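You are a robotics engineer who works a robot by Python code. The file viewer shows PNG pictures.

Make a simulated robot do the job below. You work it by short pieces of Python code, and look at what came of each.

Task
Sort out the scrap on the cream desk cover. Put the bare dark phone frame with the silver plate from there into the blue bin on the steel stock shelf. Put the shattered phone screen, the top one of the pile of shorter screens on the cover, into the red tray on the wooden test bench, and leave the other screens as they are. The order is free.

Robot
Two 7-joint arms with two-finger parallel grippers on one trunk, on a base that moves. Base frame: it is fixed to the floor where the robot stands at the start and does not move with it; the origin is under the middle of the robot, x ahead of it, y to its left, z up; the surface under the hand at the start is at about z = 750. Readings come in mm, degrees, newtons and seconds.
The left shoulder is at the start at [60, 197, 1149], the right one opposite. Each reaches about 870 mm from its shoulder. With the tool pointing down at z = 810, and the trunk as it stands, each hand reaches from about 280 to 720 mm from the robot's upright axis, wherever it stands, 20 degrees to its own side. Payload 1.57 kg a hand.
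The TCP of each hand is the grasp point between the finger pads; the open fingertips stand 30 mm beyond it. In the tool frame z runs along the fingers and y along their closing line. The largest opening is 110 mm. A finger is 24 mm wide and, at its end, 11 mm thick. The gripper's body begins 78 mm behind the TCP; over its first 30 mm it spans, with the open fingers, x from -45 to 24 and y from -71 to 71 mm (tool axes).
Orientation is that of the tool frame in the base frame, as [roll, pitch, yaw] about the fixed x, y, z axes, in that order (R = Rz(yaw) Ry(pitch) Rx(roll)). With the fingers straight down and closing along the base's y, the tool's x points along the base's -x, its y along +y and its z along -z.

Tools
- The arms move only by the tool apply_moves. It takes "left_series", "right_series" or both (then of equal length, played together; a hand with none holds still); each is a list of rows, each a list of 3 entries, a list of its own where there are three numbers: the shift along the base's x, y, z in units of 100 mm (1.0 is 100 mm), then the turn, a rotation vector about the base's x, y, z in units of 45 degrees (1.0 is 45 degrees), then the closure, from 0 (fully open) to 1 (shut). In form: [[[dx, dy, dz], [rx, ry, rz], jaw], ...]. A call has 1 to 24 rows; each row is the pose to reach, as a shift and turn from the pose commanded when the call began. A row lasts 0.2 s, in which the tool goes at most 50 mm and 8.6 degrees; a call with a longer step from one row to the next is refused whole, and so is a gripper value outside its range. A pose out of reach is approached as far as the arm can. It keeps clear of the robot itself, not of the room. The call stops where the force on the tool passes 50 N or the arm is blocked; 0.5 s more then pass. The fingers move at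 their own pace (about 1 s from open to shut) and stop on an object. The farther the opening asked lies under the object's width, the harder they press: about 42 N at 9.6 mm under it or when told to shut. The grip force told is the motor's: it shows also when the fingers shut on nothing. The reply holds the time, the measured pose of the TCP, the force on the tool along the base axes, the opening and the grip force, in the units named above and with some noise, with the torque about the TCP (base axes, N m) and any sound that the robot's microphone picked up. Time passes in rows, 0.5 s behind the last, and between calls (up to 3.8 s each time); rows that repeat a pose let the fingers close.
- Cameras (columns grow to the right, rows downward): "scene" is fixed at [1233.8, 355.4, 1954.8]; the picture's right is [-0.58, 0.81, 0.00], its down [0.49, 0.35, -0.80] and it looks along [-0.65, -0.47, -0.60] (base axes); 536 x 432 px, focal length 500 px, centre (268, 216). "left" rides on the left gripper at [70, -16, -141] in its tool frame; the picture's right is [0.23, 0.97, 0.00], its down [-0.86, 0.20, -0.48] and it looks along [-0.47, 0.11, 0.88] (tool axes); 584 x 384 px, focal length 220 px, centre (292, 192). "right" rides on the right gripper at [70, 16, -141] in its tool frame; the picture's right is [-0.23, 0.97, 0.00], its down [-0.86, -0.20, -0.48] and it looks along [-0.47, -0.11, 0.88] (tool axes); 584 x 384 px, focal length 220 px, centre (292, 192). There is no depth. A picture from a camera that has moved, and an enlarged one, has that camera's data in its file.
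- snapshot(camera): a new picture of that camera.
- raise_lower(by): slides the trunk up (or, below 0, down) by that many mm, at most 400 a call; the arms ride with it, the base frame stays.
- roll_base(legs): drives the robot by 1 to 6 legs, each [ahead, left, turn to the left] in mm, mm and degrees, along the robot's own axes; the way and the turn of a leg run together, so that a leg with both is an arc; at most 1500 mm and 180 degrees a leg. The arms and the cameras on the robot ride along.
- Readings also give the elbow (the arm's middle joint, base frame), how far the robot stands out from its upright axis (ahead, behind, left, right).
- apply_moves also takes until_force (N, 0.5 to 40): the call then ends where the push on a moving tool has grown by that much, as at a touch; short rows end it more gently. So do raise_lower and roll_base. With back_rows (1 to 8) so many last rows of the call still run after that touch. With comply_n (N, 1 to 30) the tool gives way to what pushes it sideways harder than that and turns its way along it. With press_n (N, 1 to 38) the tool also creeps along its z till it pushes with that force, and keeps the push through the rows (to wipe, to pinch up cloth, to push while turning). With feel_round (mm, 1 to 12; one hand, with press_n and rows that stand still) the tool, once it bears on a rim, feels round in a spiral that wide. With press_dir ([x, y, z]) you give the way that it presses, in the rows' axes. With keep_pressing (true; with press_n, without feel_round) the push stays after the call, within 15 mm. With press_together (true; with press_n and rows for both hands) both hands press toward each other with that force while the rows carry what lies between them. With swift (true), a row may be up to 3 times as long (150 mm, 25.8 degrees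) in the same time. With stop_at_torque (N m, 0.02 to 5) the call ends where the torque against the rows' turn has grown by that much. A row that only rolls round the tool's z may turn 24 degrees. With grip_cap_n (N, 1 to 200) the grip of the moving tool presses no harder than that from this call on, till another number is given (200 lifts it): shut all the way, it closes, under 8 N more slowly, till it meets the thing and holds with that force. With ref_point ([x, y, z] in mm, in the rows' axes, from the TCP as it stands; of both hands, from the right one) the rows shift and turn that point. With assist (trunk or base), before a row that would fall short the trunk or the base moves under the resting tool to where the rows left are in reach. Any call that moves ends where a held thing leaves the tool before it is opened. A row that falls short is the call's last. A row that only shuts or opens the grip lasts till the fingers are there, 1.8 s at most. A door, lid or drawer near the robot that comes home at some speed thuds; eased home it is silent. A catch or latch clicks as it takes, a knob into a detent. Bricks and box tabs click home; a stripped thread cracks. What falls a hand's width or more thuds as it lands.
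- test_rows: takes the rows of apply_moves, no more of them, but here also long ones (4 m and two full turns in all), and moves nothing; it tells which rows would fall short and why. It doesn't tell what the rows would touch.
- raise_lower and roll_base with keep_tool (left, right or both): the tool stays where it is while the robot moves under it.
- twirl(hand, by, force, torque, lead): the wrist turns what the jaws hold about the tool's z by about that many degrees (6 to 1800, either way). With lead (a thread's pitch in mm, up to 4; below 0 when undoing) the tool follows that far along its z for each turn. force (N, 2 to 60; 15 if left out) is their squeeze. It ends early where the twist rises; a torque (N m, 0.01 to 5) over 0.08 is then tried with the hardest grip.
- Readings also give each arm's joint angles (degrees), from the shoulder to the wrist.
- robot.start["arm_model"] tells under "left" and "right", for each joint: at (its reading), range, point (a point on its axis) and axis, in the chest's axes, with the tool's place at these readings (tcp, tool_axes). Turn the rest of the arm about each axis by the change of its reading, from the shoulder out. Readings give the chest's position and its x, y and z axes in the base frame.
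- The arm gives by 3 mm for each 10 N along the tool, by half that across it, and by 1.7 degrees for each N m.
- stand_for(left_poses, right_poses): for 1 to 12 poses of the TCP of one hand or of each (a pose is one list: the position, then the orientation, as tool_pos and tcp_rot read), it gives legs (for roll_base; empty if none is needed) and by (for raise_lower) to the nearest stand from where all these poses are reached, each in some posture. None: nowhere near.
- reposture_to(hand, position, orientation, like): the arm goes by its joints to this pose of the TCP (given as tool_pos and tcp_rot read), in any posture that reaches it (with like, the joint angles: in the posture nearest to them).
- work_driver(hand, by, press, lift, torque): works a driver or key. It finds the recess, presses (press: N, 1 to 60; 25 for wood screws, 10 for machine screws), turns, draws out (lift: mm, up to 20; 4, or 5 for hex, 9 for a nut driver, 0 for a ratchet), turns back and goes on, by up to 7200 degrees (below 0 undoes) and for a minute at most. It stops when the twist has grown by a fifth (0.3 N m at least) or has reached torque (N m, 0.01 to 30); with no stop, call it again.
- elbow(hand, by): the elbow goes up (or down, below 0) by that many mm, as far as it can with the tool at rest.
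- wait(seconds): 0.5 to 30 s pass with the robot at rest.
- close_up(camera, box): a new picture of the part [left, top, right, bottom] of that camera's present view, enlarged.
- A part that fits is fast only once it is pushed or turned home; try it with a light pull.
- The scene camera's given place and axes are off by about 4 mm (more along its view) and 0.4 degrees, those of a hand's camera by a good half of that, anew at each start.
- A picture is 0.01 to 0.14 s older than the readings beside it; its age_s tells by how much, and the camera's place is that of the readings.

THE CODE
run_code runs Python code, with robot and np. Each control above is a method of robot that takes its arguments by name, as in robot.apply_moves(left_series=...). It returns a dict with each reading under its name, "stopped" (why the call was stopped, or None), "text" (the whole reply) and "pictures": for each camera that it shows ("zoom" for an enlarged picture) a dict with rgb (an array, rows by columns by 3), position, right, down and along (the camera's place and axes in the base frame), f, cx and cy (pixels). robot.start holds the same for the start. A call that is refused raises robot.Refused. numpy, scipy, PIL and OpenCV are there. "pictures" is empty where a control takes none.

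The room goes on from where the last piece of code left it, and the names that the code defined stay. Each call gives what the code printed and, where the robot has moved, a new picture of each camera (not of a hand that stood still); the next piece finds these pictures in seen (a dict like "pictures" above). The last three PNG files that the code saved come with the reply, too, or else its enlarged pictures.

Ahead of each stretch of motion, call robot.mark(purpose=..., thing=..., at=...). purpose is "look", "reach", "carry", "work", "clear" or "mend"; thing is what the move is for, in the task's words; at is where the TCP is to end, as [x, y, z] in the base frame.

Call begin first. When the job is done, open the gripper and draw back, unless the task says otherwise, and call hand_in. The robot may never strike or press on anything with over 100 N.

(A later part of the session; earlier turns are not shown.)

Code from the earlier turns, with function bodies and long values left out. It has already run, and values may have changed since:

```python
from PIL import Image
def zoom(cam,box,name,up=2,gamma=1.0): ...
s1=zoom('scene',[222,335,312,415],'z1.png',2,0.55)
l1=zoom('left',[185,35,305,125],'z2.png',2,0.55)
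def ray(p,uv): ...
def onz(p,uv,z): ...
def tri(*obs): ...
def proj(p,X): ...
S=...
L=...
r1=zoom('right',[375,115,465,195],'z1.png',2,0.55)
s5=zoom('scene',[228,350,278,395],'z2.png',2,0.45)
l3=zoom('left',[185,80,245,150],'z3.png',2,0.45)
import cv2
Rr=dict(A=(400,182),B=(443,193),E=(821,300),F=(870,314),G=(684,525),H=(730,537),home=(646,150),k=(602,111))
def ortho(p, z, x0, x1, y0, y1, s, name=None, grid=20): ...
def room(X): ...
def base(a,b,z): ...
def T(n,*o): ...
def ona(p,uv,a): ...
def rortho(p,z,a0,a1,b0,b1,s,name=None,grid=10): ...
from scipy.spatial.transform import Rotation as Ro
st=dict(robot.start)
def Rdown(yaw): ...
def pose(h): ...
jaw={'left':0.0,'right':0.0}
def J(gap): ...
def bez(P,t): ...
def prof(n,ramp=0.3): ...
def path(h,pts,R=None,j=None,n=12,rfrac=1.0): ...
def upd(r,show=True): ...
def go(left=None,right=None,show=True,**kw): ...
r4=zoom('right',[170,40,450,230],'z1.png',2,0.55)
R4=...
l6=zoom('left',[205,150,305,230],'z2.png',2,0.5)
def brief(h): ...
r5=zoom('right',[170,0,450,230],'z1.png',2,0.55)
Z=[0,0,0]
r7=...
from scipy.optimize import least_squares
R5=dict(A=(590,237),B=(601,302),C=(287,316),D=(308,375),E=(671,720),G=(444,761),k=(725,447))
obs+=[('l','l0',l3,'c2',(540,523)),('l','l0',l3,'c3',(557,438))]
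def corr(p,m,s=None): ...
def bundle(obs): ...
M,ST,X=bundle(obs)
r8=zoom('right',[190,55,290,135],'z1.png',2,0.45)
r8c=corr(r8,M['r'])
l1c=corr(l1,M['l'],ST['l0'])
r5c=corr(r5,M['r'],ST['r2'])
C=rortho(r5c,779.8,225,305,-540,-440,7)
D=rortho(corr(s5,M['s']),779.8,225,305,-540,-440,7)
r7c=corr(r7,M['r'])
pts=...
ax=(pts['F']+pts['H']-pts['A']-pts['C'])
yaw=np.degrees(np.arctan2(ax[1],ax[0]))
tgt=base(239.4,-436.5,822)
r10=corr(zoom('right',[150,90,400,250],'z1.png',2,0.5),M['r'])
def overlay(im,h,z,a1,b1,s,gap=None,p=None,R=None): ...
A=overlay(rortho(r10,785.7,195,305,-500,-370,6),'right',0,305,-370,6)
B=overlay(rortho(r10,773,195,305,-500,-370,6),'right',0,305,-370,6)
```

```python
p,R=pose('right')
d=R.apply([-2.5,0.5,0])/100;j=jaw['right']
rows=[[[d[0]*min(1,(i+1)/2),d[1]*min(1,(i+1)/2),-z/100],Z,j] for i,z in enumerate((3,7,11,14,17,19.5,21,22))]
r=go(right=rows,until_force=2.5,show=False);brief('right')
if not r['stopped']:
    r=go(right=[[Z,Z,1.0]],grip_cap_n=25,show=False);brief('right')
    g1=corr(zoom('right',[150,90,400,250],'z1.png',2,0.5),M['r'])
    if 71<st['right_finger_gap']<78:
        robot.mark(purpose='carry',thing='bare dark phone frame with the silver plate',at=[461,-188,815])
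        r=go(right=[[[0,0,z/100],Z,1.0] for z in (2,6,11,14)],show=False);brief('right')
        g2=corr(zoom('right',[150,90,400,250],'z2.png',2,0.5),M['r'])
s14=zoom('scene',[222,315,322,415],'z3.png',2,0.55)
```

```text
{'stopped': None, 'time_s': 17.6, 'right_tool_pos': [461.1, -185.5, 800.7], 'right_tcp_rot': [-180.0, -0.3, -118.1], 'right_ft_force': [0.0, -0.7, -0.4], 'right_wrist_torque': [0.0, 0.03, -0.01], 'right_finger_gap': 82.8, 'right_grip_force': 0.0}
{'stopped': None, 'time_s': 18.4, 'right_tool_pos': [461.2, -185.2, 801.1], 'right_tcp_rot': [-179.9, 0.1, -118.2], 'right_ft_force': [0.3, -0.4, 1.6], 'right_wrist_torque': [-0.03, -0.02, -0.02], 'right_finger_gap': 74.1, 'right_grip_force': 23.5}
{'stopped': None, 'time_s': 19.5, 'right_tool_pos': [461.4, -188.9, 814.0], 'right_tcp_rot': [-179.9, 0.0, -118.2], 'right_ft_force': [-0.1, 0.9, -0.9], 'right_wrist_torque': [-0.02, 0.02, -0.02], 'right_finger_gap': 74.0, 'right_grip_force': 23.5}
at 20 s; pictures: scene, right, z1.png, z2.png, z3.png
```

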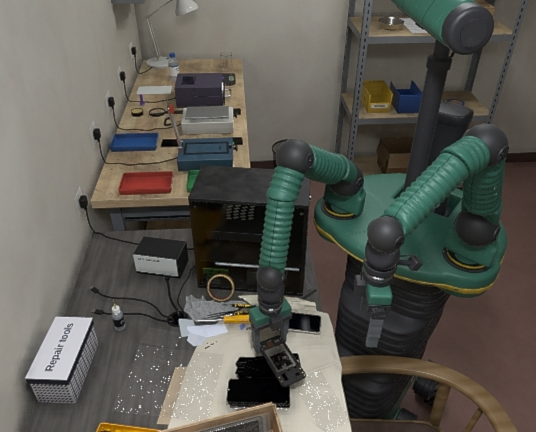

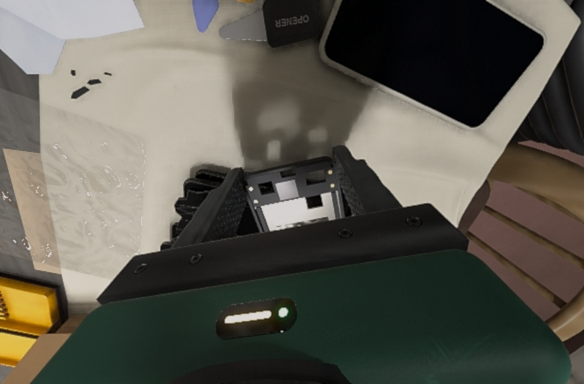

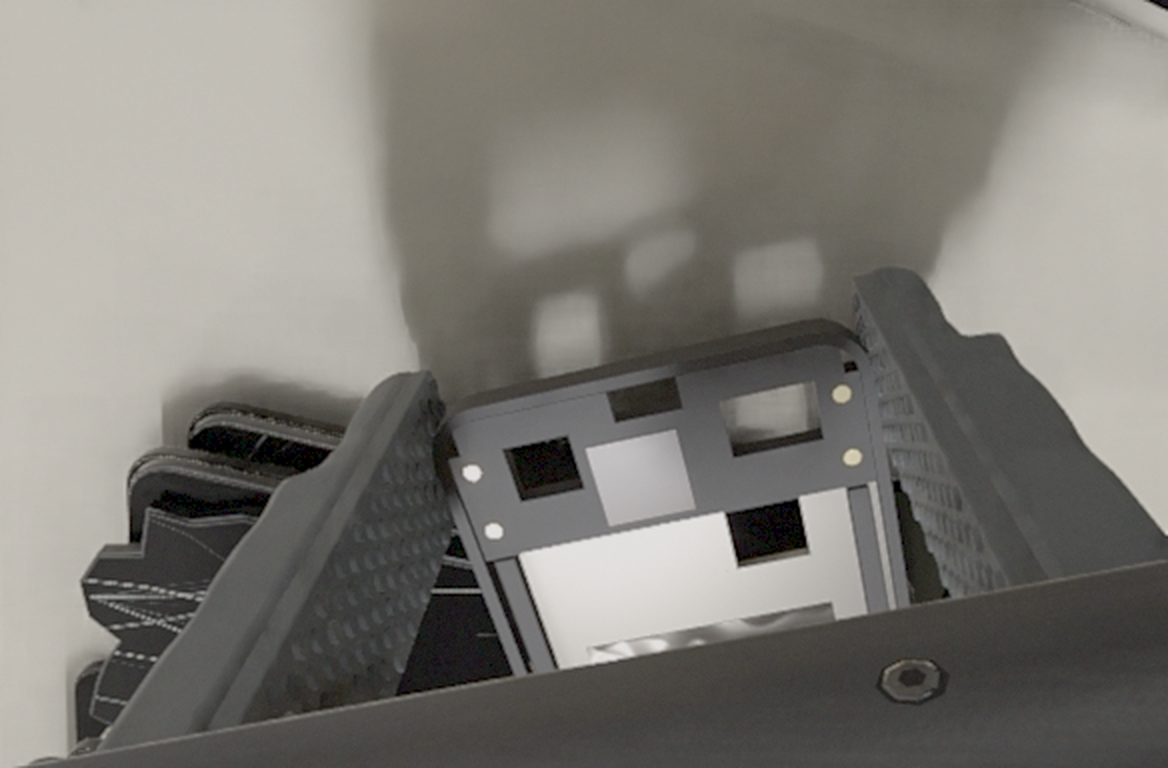

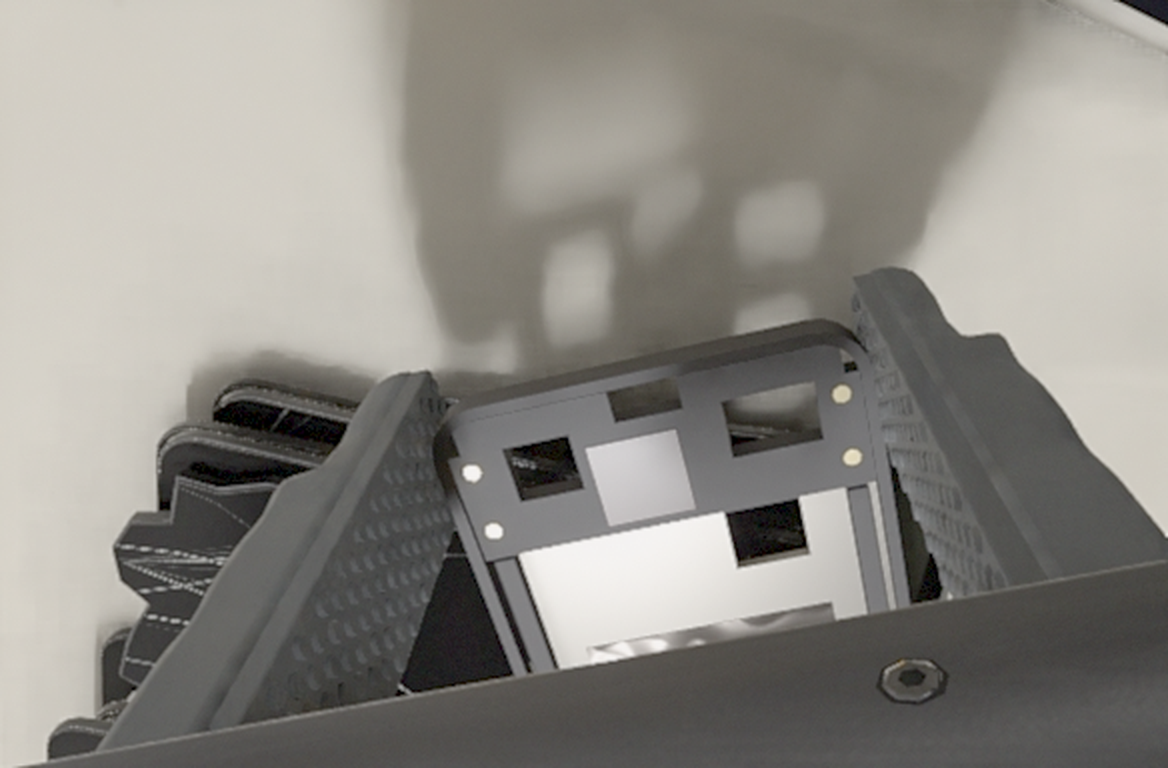

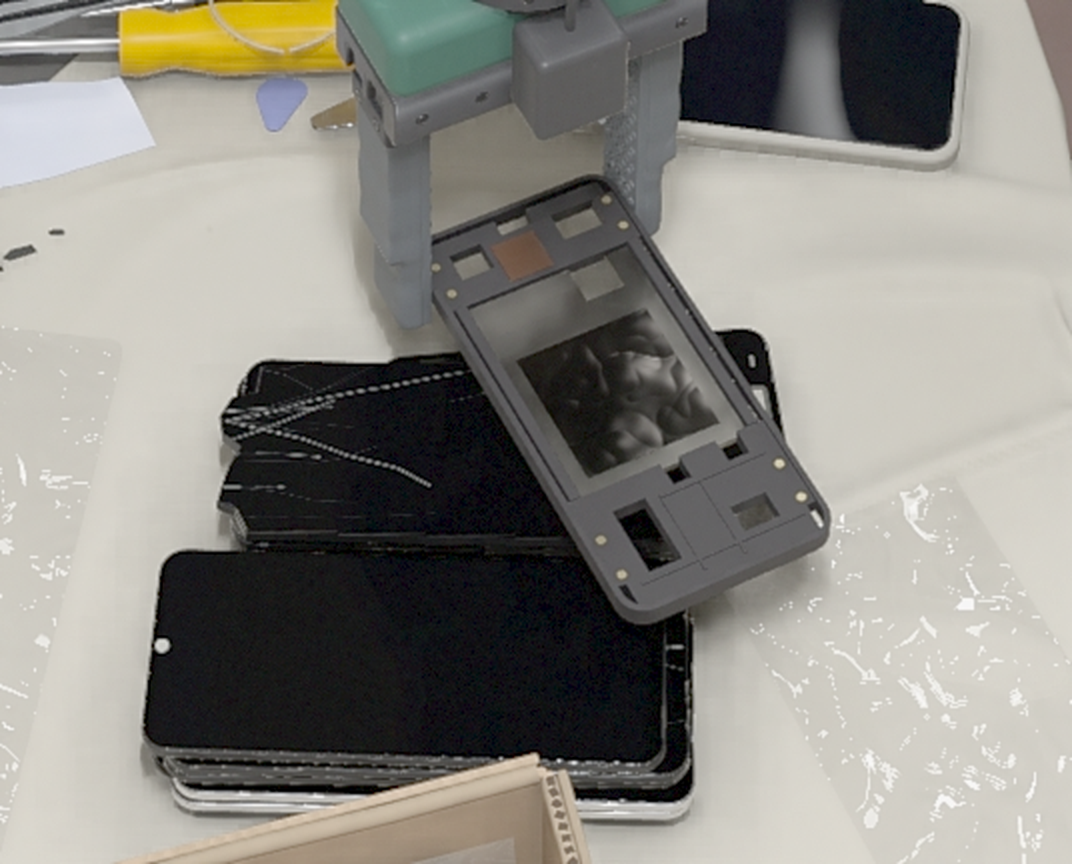

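```python
rr=path('right',[base(245,-440,1100),base(230,-450,1240),(310,-380,1200)],Rdown(0),1.0,18)
ll=path('left',[base(330,-500,1050),base(314,-552,865)],Rdown(-53.5),J(24),14)
ll=[[Z,Z,jaw['left']]]*10+ll; rr+=[rr[-1]]*6
for a,b in zip(rr,ll): print(room(pose('right')[0]+100*np.array(a[0])),room(pose('left')[0]+100*np.array(b[0])))
print(robot.test_rows(left_series=ll,right_series=rr)['text'])
```

```text
[ 239.77 -437.21  818.11] [ 424.97 -220.61 1092.3 ]
[ 239.98 -437.34  830.43] [ 424.97 -220.61 1092.3 ]
[ 240.26 -437.59  850.97] [ 424.97 -220.61 1092.3 ]
[ 240.48 -438.    879.73] [ 424.97 -220.61 1092.3 ]
[ 240.33 -438.66  916.71] [ 424.97 -220.61 1092.3 ]
[ 239.19 -439.72  961.05] [ 424.97 -220.61 1092.3 ]
[ 236.46 -441.18 1005.32] [ 424.97 -220.61 1092.3 ]
[ 231.21 -443.21 1049.33] [ 424.97 -220.61 1092.3 ]
[ 221.91 -446.09 1092.6 ] [ 424.97 -220.61 1092.3 ]
[ 206.06 -450.25 1133.75] [ 424.97 -220.61 1092.3 ]
[ 180.42 -456.19 1169.25] [ 423.27 -225.63 1091.52]
[ 144.32 -463.76 1193.48] [ 418.15 -240.68 1089.03]
[ 102.34 -471.99 1204.74] [ 409.67 -265.66 1084.25]
[  66.07 -478.8  1206.67] [ 397.9  -300.36 1076.13]
[  37.83 -483.95 1205.  ] [ 384.01 -341.39 1063.85]
[  17.76 -487.56 1202.56] [ 370.49 -381.44 1048.32]
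[   5.76 -489.7  1200.68] [ 357.53 -419.94 1028.91]
[   1.77 -490.4  1200.  ] [ 345.42 -456.08 1004.98]
[   1.77 -490.4  1200.  ] [ 334.54 -488.74  975.99]
[   1.77 -490.4  1200.  ] [ 325.38 -516.54  941.84]
[   1.77 -490.4  1200.  ] [ 319.35 -535.07  909.8 ]
[   1.77 -490.4  1200.  ] [ 316.04 -545.45  885.31]
[   1.77 -490.4  1200.  ] [ 314.46 -550.51  870.13]
[   1.77 -490.4  1200.  ] [ 314. -552.  865.]
left hand would fall short: row 19, 20, 21, 22, 23, 24 (row 19: the arm is stretched; short by 11.0 mm and 0.0 degrees; no clear posture reaches the last pose from here; it does with the base 0.0 mm ahead and -200.0 to the left; it does with the tool turned by [-24.0, -18.0, 0.0] degrees about the base axes; with assist the robot looks for a place from which the rows are in reach)
at 20 s; pictures: scene
```

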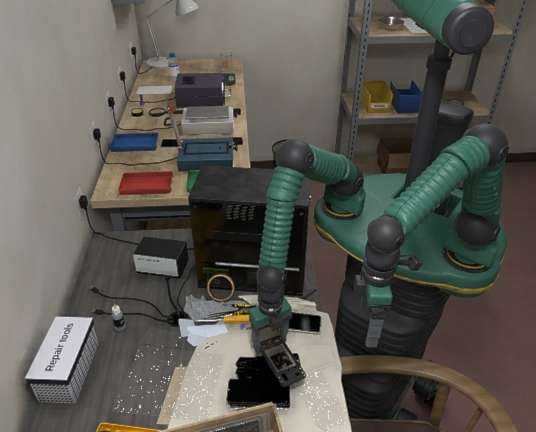

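```python
def Rt(yaw,tilt): return Ro.from_euler('z',yaw,degrees=True)*Ro.from_euler('y',-tilt,degrees=True)*Ro.from_euler('xyz',[180,0,180],degrees=True)
Rh=Rt(-53.5,25)
tg=base(312,-512,825)-Rh.apply([10,0,30])
ll=path('left',[base(330,-440,1000),tg],Rh,J(24),13)
ll=[[Z,Z,jaw['left']]]*11+ll
t=robot.test_rows(left_series=ll,right_series=rr)['text'];print(t)
far=base(313,-546,777)-Rh.apply([10,0,30])
t2=robot.test_rows(left_series=ll[11:]+[[((far-pose('left')[0])/100).tolist(),ll[-1][1],ll[-1][2]]],right_series=[rr[-1]]*14)['text'];print(t2)
if 'every row' in t and 'every row' in t2:
    robot.mark(purpose='carry',thing='bare dark phone frame with the silver plate',at=[310,-380,1200])
    r=go(ll,rr)
    g3=corr(zoom('right',[150,90,400,250],'t.png',2,0.5),M['r'])
    l7=corr(zoom('left',[150,0,420,220],'z1.png',2,0.45),M['l'])
    s15=corr(zoom('scene',[222,335,312,415],'z2.png',2,0.45),M['s'])
```

```text
every row is in reach
every row is in reach
time_s: 25.5
left_tool_pos: [562.4, -198.3, 856.5]
left_tcp_rot: [-179.9, 24.9, 126.4]
left_ft_force: [0.8, -0.2, 0.0]
left_wrist_torque: [-0.01, -0.01, 0.01]
left_finger_gap: 25.3
left_grip_force: 0.0
left_joint angles: [-27.1, 62.3, 14.1, 72.6, -8.1, 22.6, -15.6]
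left_elbow: [315.5, 52.4, 1264.0]
right_tool_pos: [310.2, -376.3, 1201.3]
right_tcp_rot: [179.9, -0.1, 179.9]
right_ft_force: [-0.4, 0.7, -0.9]
right_wrist_torque: [-0.02, 0.03, 0.02]
right_finger_gap: 74.0
right_grip_force: 23.4
right_joint angles: [27.5, -7.7, -7.3, 107.2, -1.0, 80.4, -34.4]
right_elbow: [52.6, -198.1, 1463.1]
left joints allow a turn about the tool's z of: [190.0, 0.0]
right joints allow a turn about the tool's z of: [210.0, -140.0]
trunk travel left (down, up): [-644.0, 346.0]
robot x, y, heading: [1.9, 2.1, 0.0]
stands out: [599.0, 324.0, 300.0, 433.0]
chest position: [2.1, -1.4, 1148.8]
chest axes: [[1.0, 0.0, -0.0019], [0.0, 1.0, 0.0017], [0.0019, -0.0017, 1.0]]
at 26 s; pictures: scene, right, left, t.png, z1.png, z2.png
```

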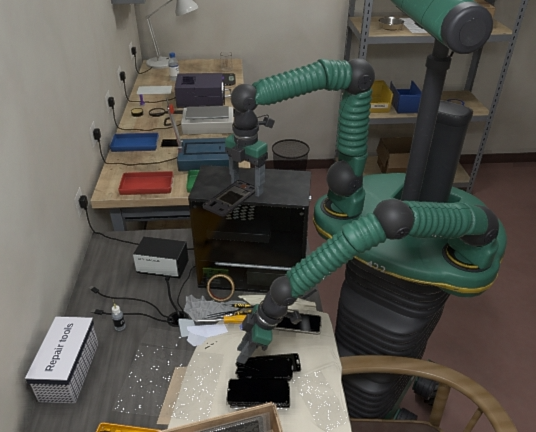

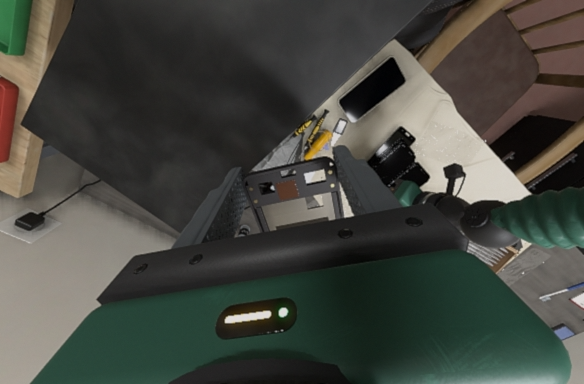

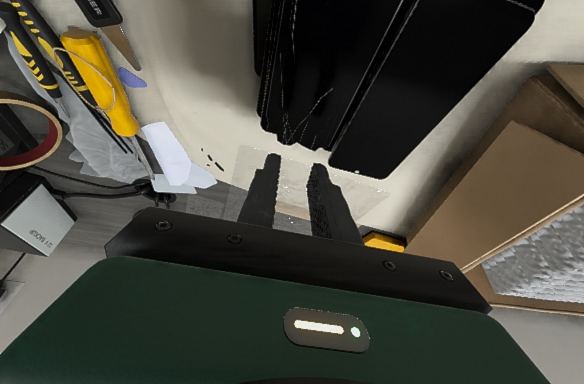

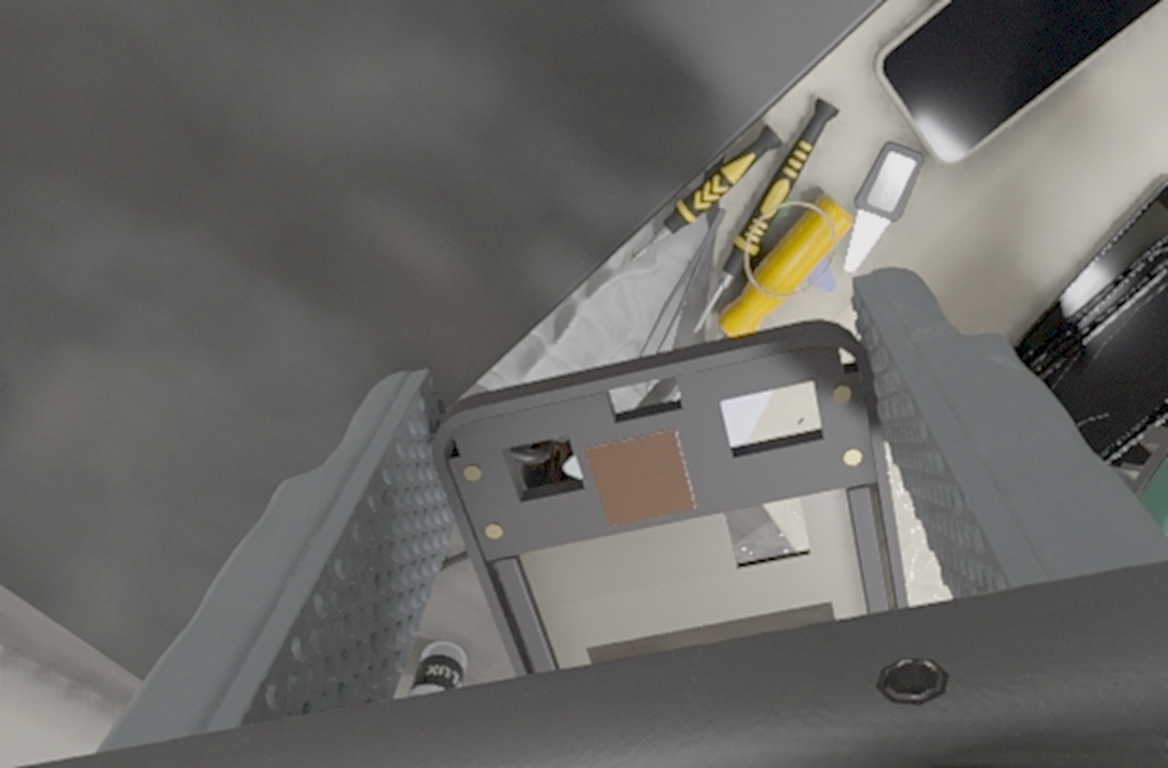

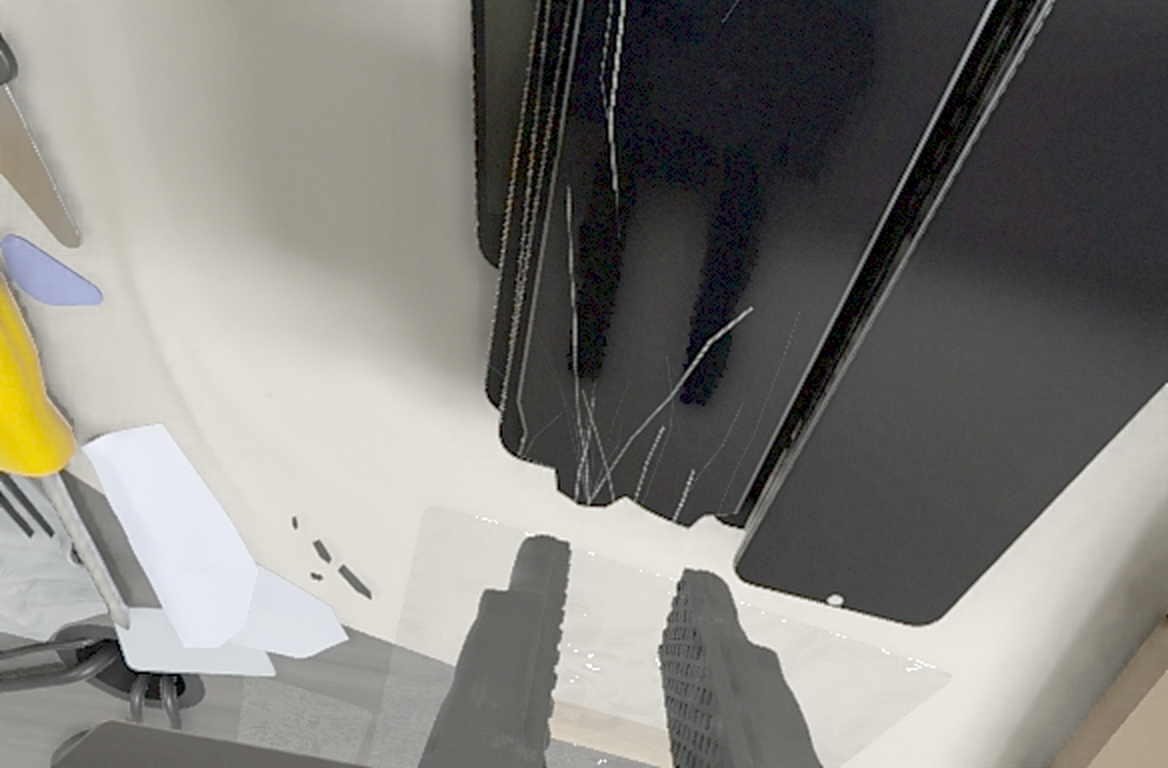

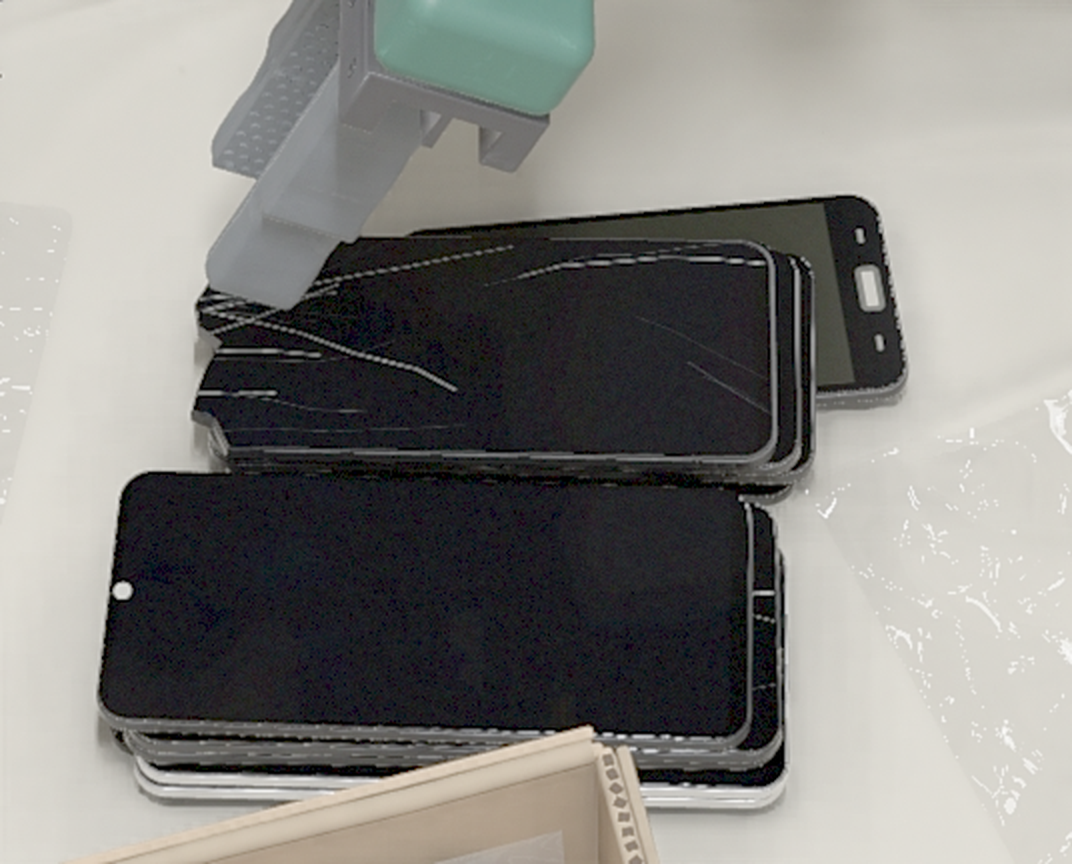

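```python
r11=corr(zoom('right',[355,115,435,195],'t.png',2,0.45),M['r'])
s16=corr(zoom('scene',[262,347,302,382],'z2.png',2,0.45),M['s'])
A=rortho(s15,780,250,400,-570,-340,5);B=rortho(r11,780,250,400,-570,-340,5)
C=rortho(l7,780,250,400,-570,-340,5)
Image.fromarray(np.vstack([A,B])).save('z1.png');Image.fromarray(C).save('z3.png')
p,R=pose('left')
for sy,uv in ((-1,(550,535)),(1,(697,570))):
    o,d=ray(l7,uv);ol=R.inv().apply(o-p);dl=R.inv().apply(d)
    q=ol+dl*(30-ol[2])/dl[2];print(q,room(p+R.apply(q)))
```

```text
[ 12.24 -19.38  30.  ] [ 292.79 -508.67  824.17]
[11.64 15.64 30.  ] [ 327.75 -510.83  824.36]
at 26 s; pictures: z2.png, z1.png, z3.png
```

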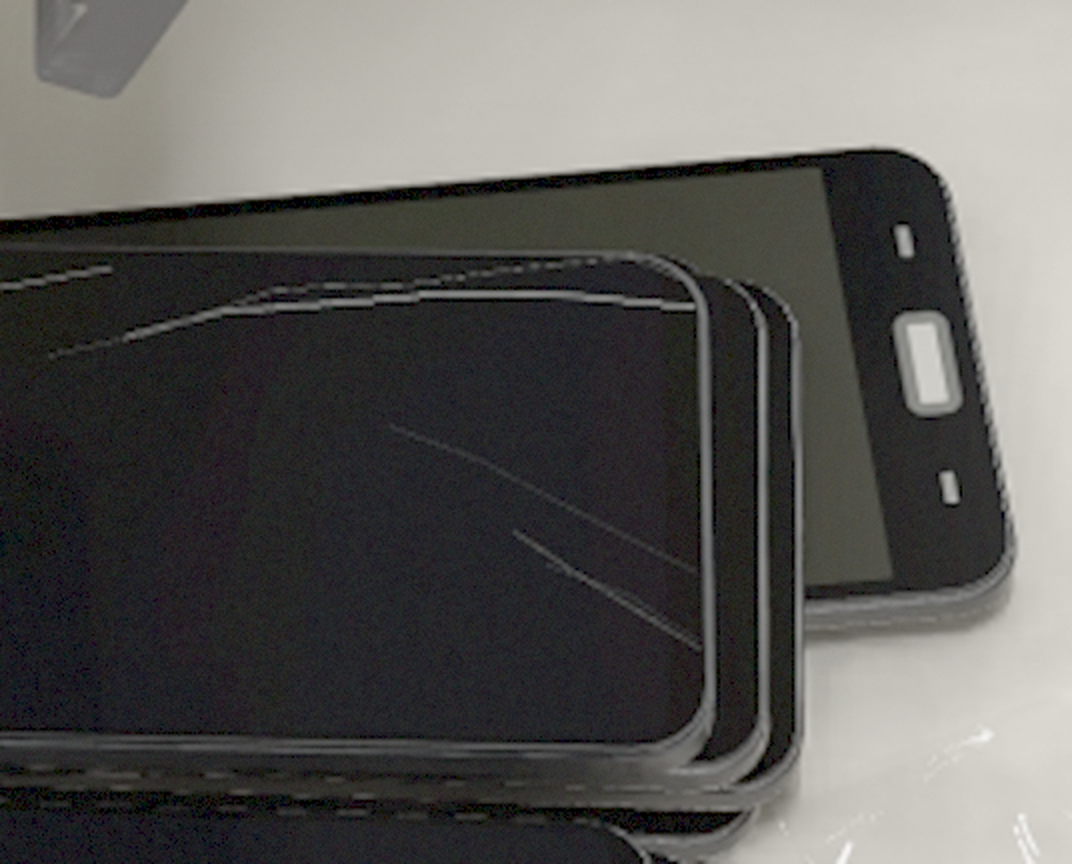

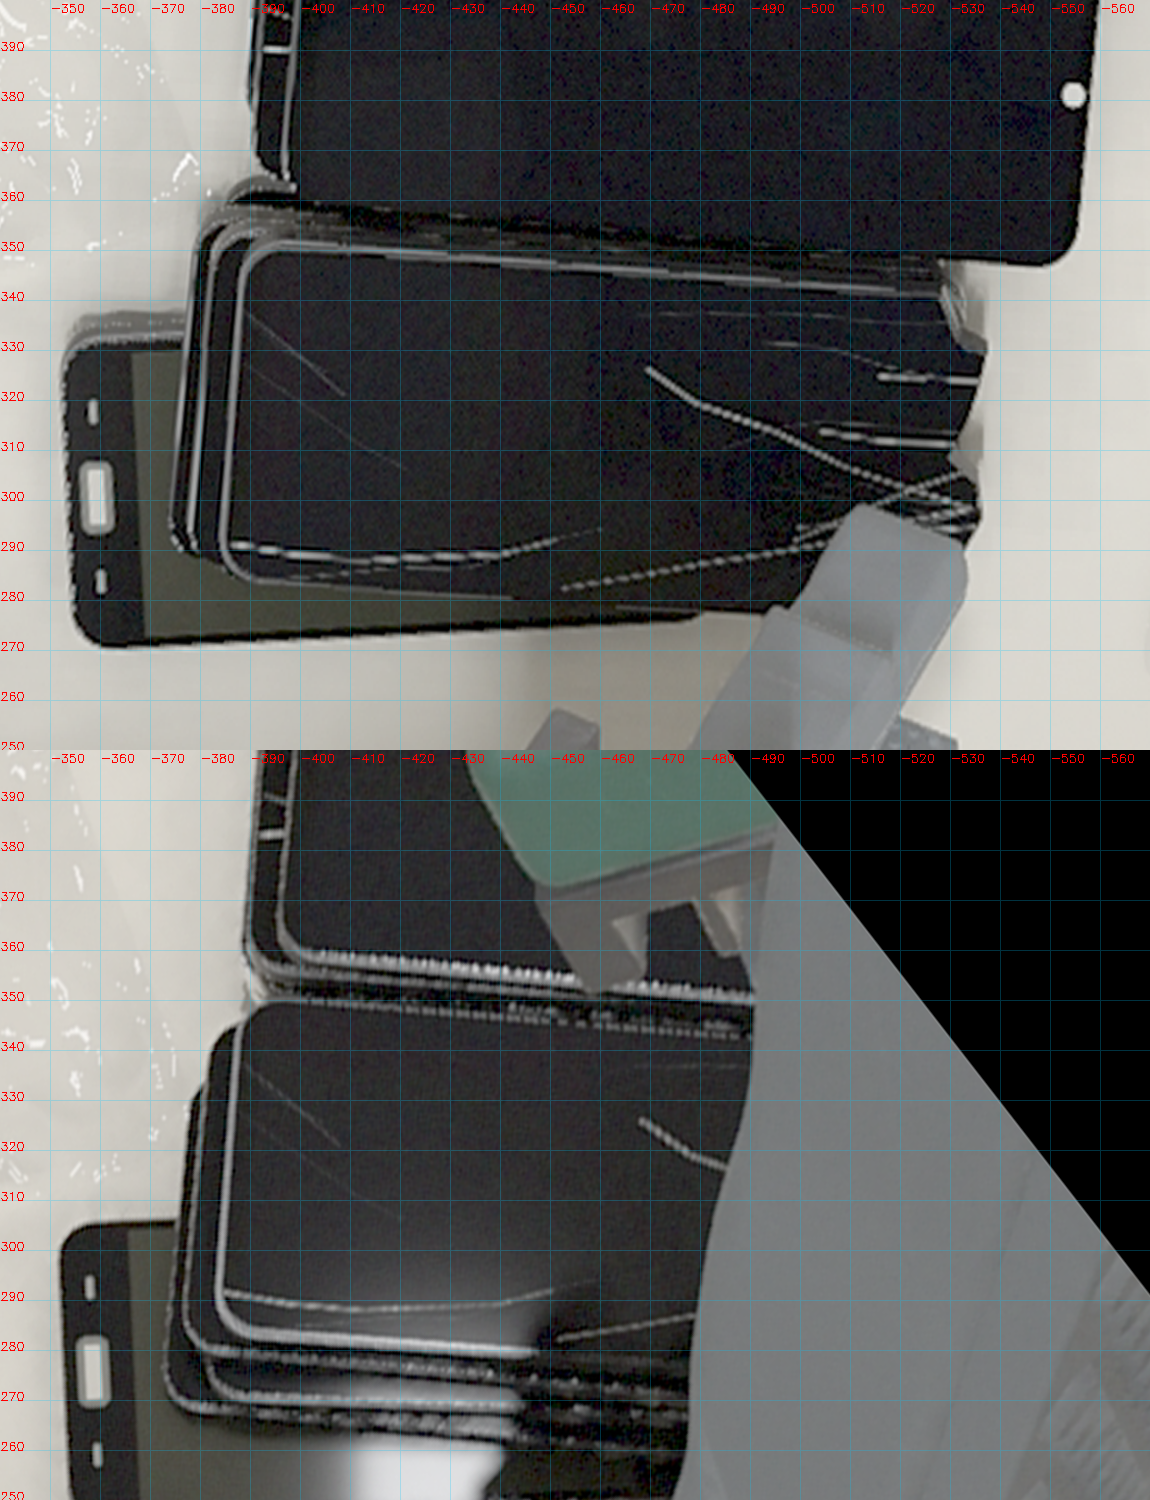

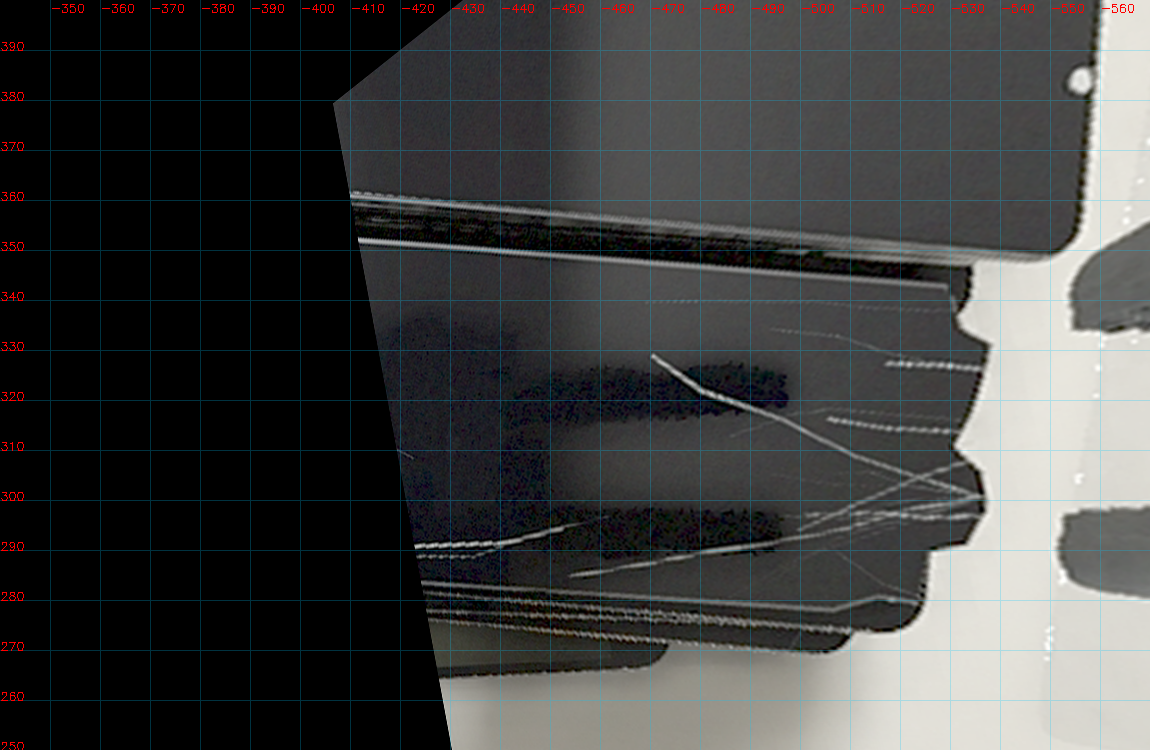

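```python
tg=base(315,-518,780)-Rh.apply([12,0,30])
robot.mark(purpose='reach',thing='shattered phone screen',at=tg.tolist())
def rel(h,d,n,j=None,**k): return path(h,[pose(h)[0]+d],None,j,n,**k)
r=go(left=rel('left',base(4.3,-9,-39),5,J(20)),show=False);brief('left')
j=jaw['left']
r=go(left=[[[0,0,-0.008*(i+1)],Z,j] for i in range(14)],until_force=1.8)
l8=corr(zoom('left',[230,100,370,200],'z1.png',2,0.45),M['l'])
s17=corr(zoom('scene',[222,345,272,390],'z2.png',2,0.45),M['s'])
p,R=pose('left')
for sy in (-1,1): print(room(p+R.apply([12,sy*15.5-1.8,30])))
Image.fromarray(rortho(l8,780,265,365,-570,-450,7)).save('z3.png')
```

```text
{'stopped': None, 'time_s': 27.3, 'left_tool_pos': [569.5, -202.9, 815.7], 'left_tcp_rot': [179.7, 24.7, 126.2], 'left_ft_force': [0.0, 0.2, -1.3], 'left_wrist_torque': [0.01, -0.01, 0.03], 'left_finger_gap': 19.3, 'left_grip_force': 0.0}
time_s: 29.8
left_tool_pos: [571.5, -202.6, 811.8]
left_tcp_rot: [179.6, 24.8, 126.2]
left_ft_force: [-0.9, 1.0, 0.9]
left_wrist_torque: [-0.03, -0.03, -0.01]
left_finger_gap: 19.3
left_grip_force: 0.3
left_joint angles: [-26.7, 70.4, 15.9, 65.2, -13.7, 22.5, -13.1]
left_elbow: [323.3, 48.6, 1218.5]
right_tool_pos: [309.6, -376.2, 1201.0]
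right_tcp_rot: [-180.0, -0.1, 179.9]
right_ft_force: [0.2, 0.5, -1.1]
right_wrist_torque: [0.01, 0.02, -0.01]
right_finger_gap: 74.0
right_grip_force: 23.5
right_joint angles: [27.5, -7.8, -7.2, 107.2, -1.0, 80.4, -34.3]
right_elbow: [52.6, -198.1, 1463.1]
left joints allow a turn about the tool's z of: [190.0, 0.0]
trunk travel left (down, up): [-645.0, 345.0]
robot x, y, heading: [1.9, 2.1, 0.0]
stands out: [609.0, 324.0, 300.0, 433.0]
chest position: [1.9, -1.3, 1148.7]
chest axes: [[1.0, 0.0, -0.0018], [0.0, 1.0, 0.0016], [0.0018, -0.0016, 1.0]]
stopped in row 10 (left hand): the force on the tool changed by as much as was asked; the commanded pose now lies on the row's line, as far along as the tool got
[ 299.48 -518.01  779.42]
[ 330.45 -519.43  779.62]
at 30 s; pictures: scene, left, z1.png, z2.png, z3.png
```

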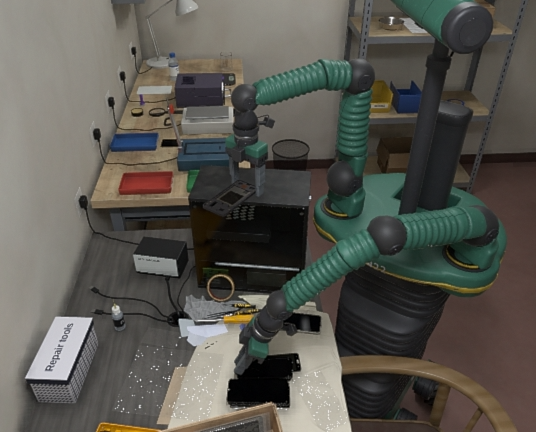

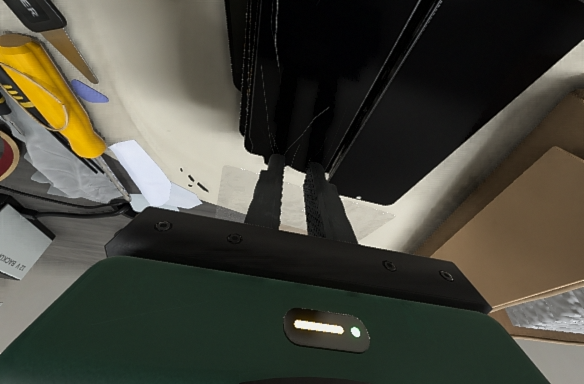

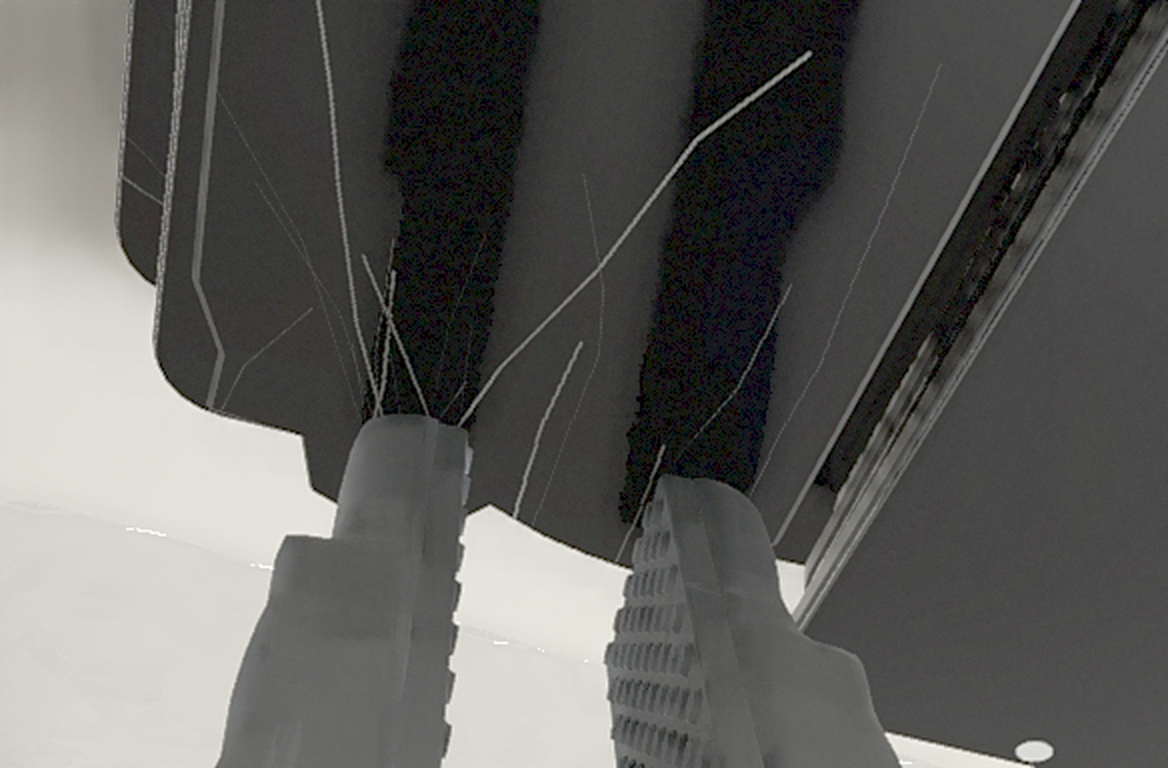

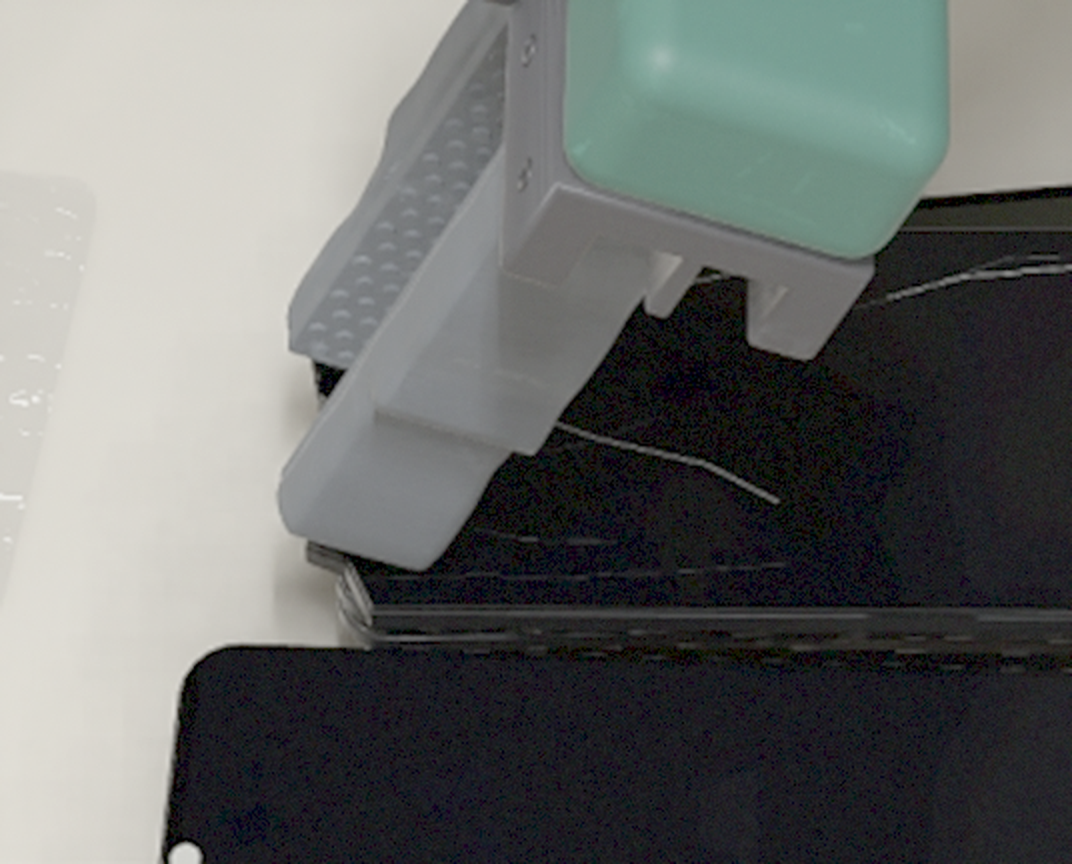

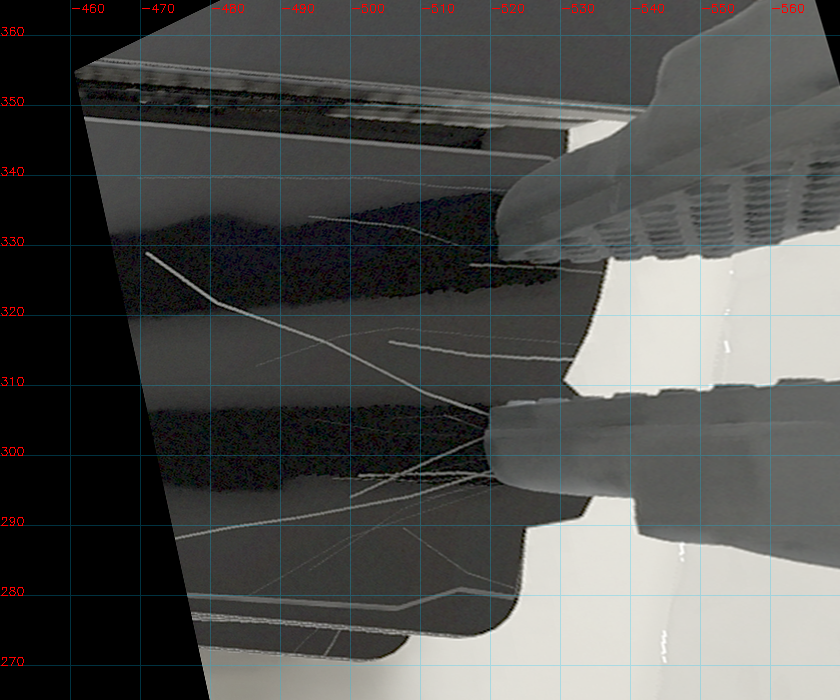

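```python
j=jaw['left']
def rrows(L,j): return [[(base(*v)/100).tolist(),Z,j] for v in L]
robot.mark(purpose='work',thing='shattered phone screen',at=(pose('left')[0]+base(1,33,-2)).tolist())
r=go(left=rrows([(0,-0.5,2.5),(-0.5,-7,3.5),(-1,-15,3.5),(-1.5,-21,2.5),(-1.5,-23,0),(-1.5,-23,-1.8),(-1.4,-20,-1.8),(-1.2,-16,-1.8),(-1.1,-12,-1.8),(-0.9,-8,-1.8),(-0.8,-4,-1.8),(-0.7,-2,-1.8)],j),show=False);brief('left')
l9=corr(zoom('left',[230,100,370,200],'z1.png',2,0.45),M['l'])
s18=corr(zoom('scene',[222,335,312,415],'z2.png',2,0.45),M['s'])
Image.fromarray(rortho(l9,780,265,365,-570,-450,7)).save('z3.png')
```

```text
{'stopped': None, 'time_s': 32.5, 'left_tool_pos': [572.3, -204.4, 811.0], 'left_tcp_rot': [179.6, 25.0, 126.4], 'left_ft_force': [-0.1, -0.5, 0.1], 'left_wrist_torque': [0.0, 0.0, -0.03], 'left_finger_gap': 19.3, 'left_grip_force': 0.1}
at 33 s; pictures: scene, z1.png, z2.png, z3.png
```

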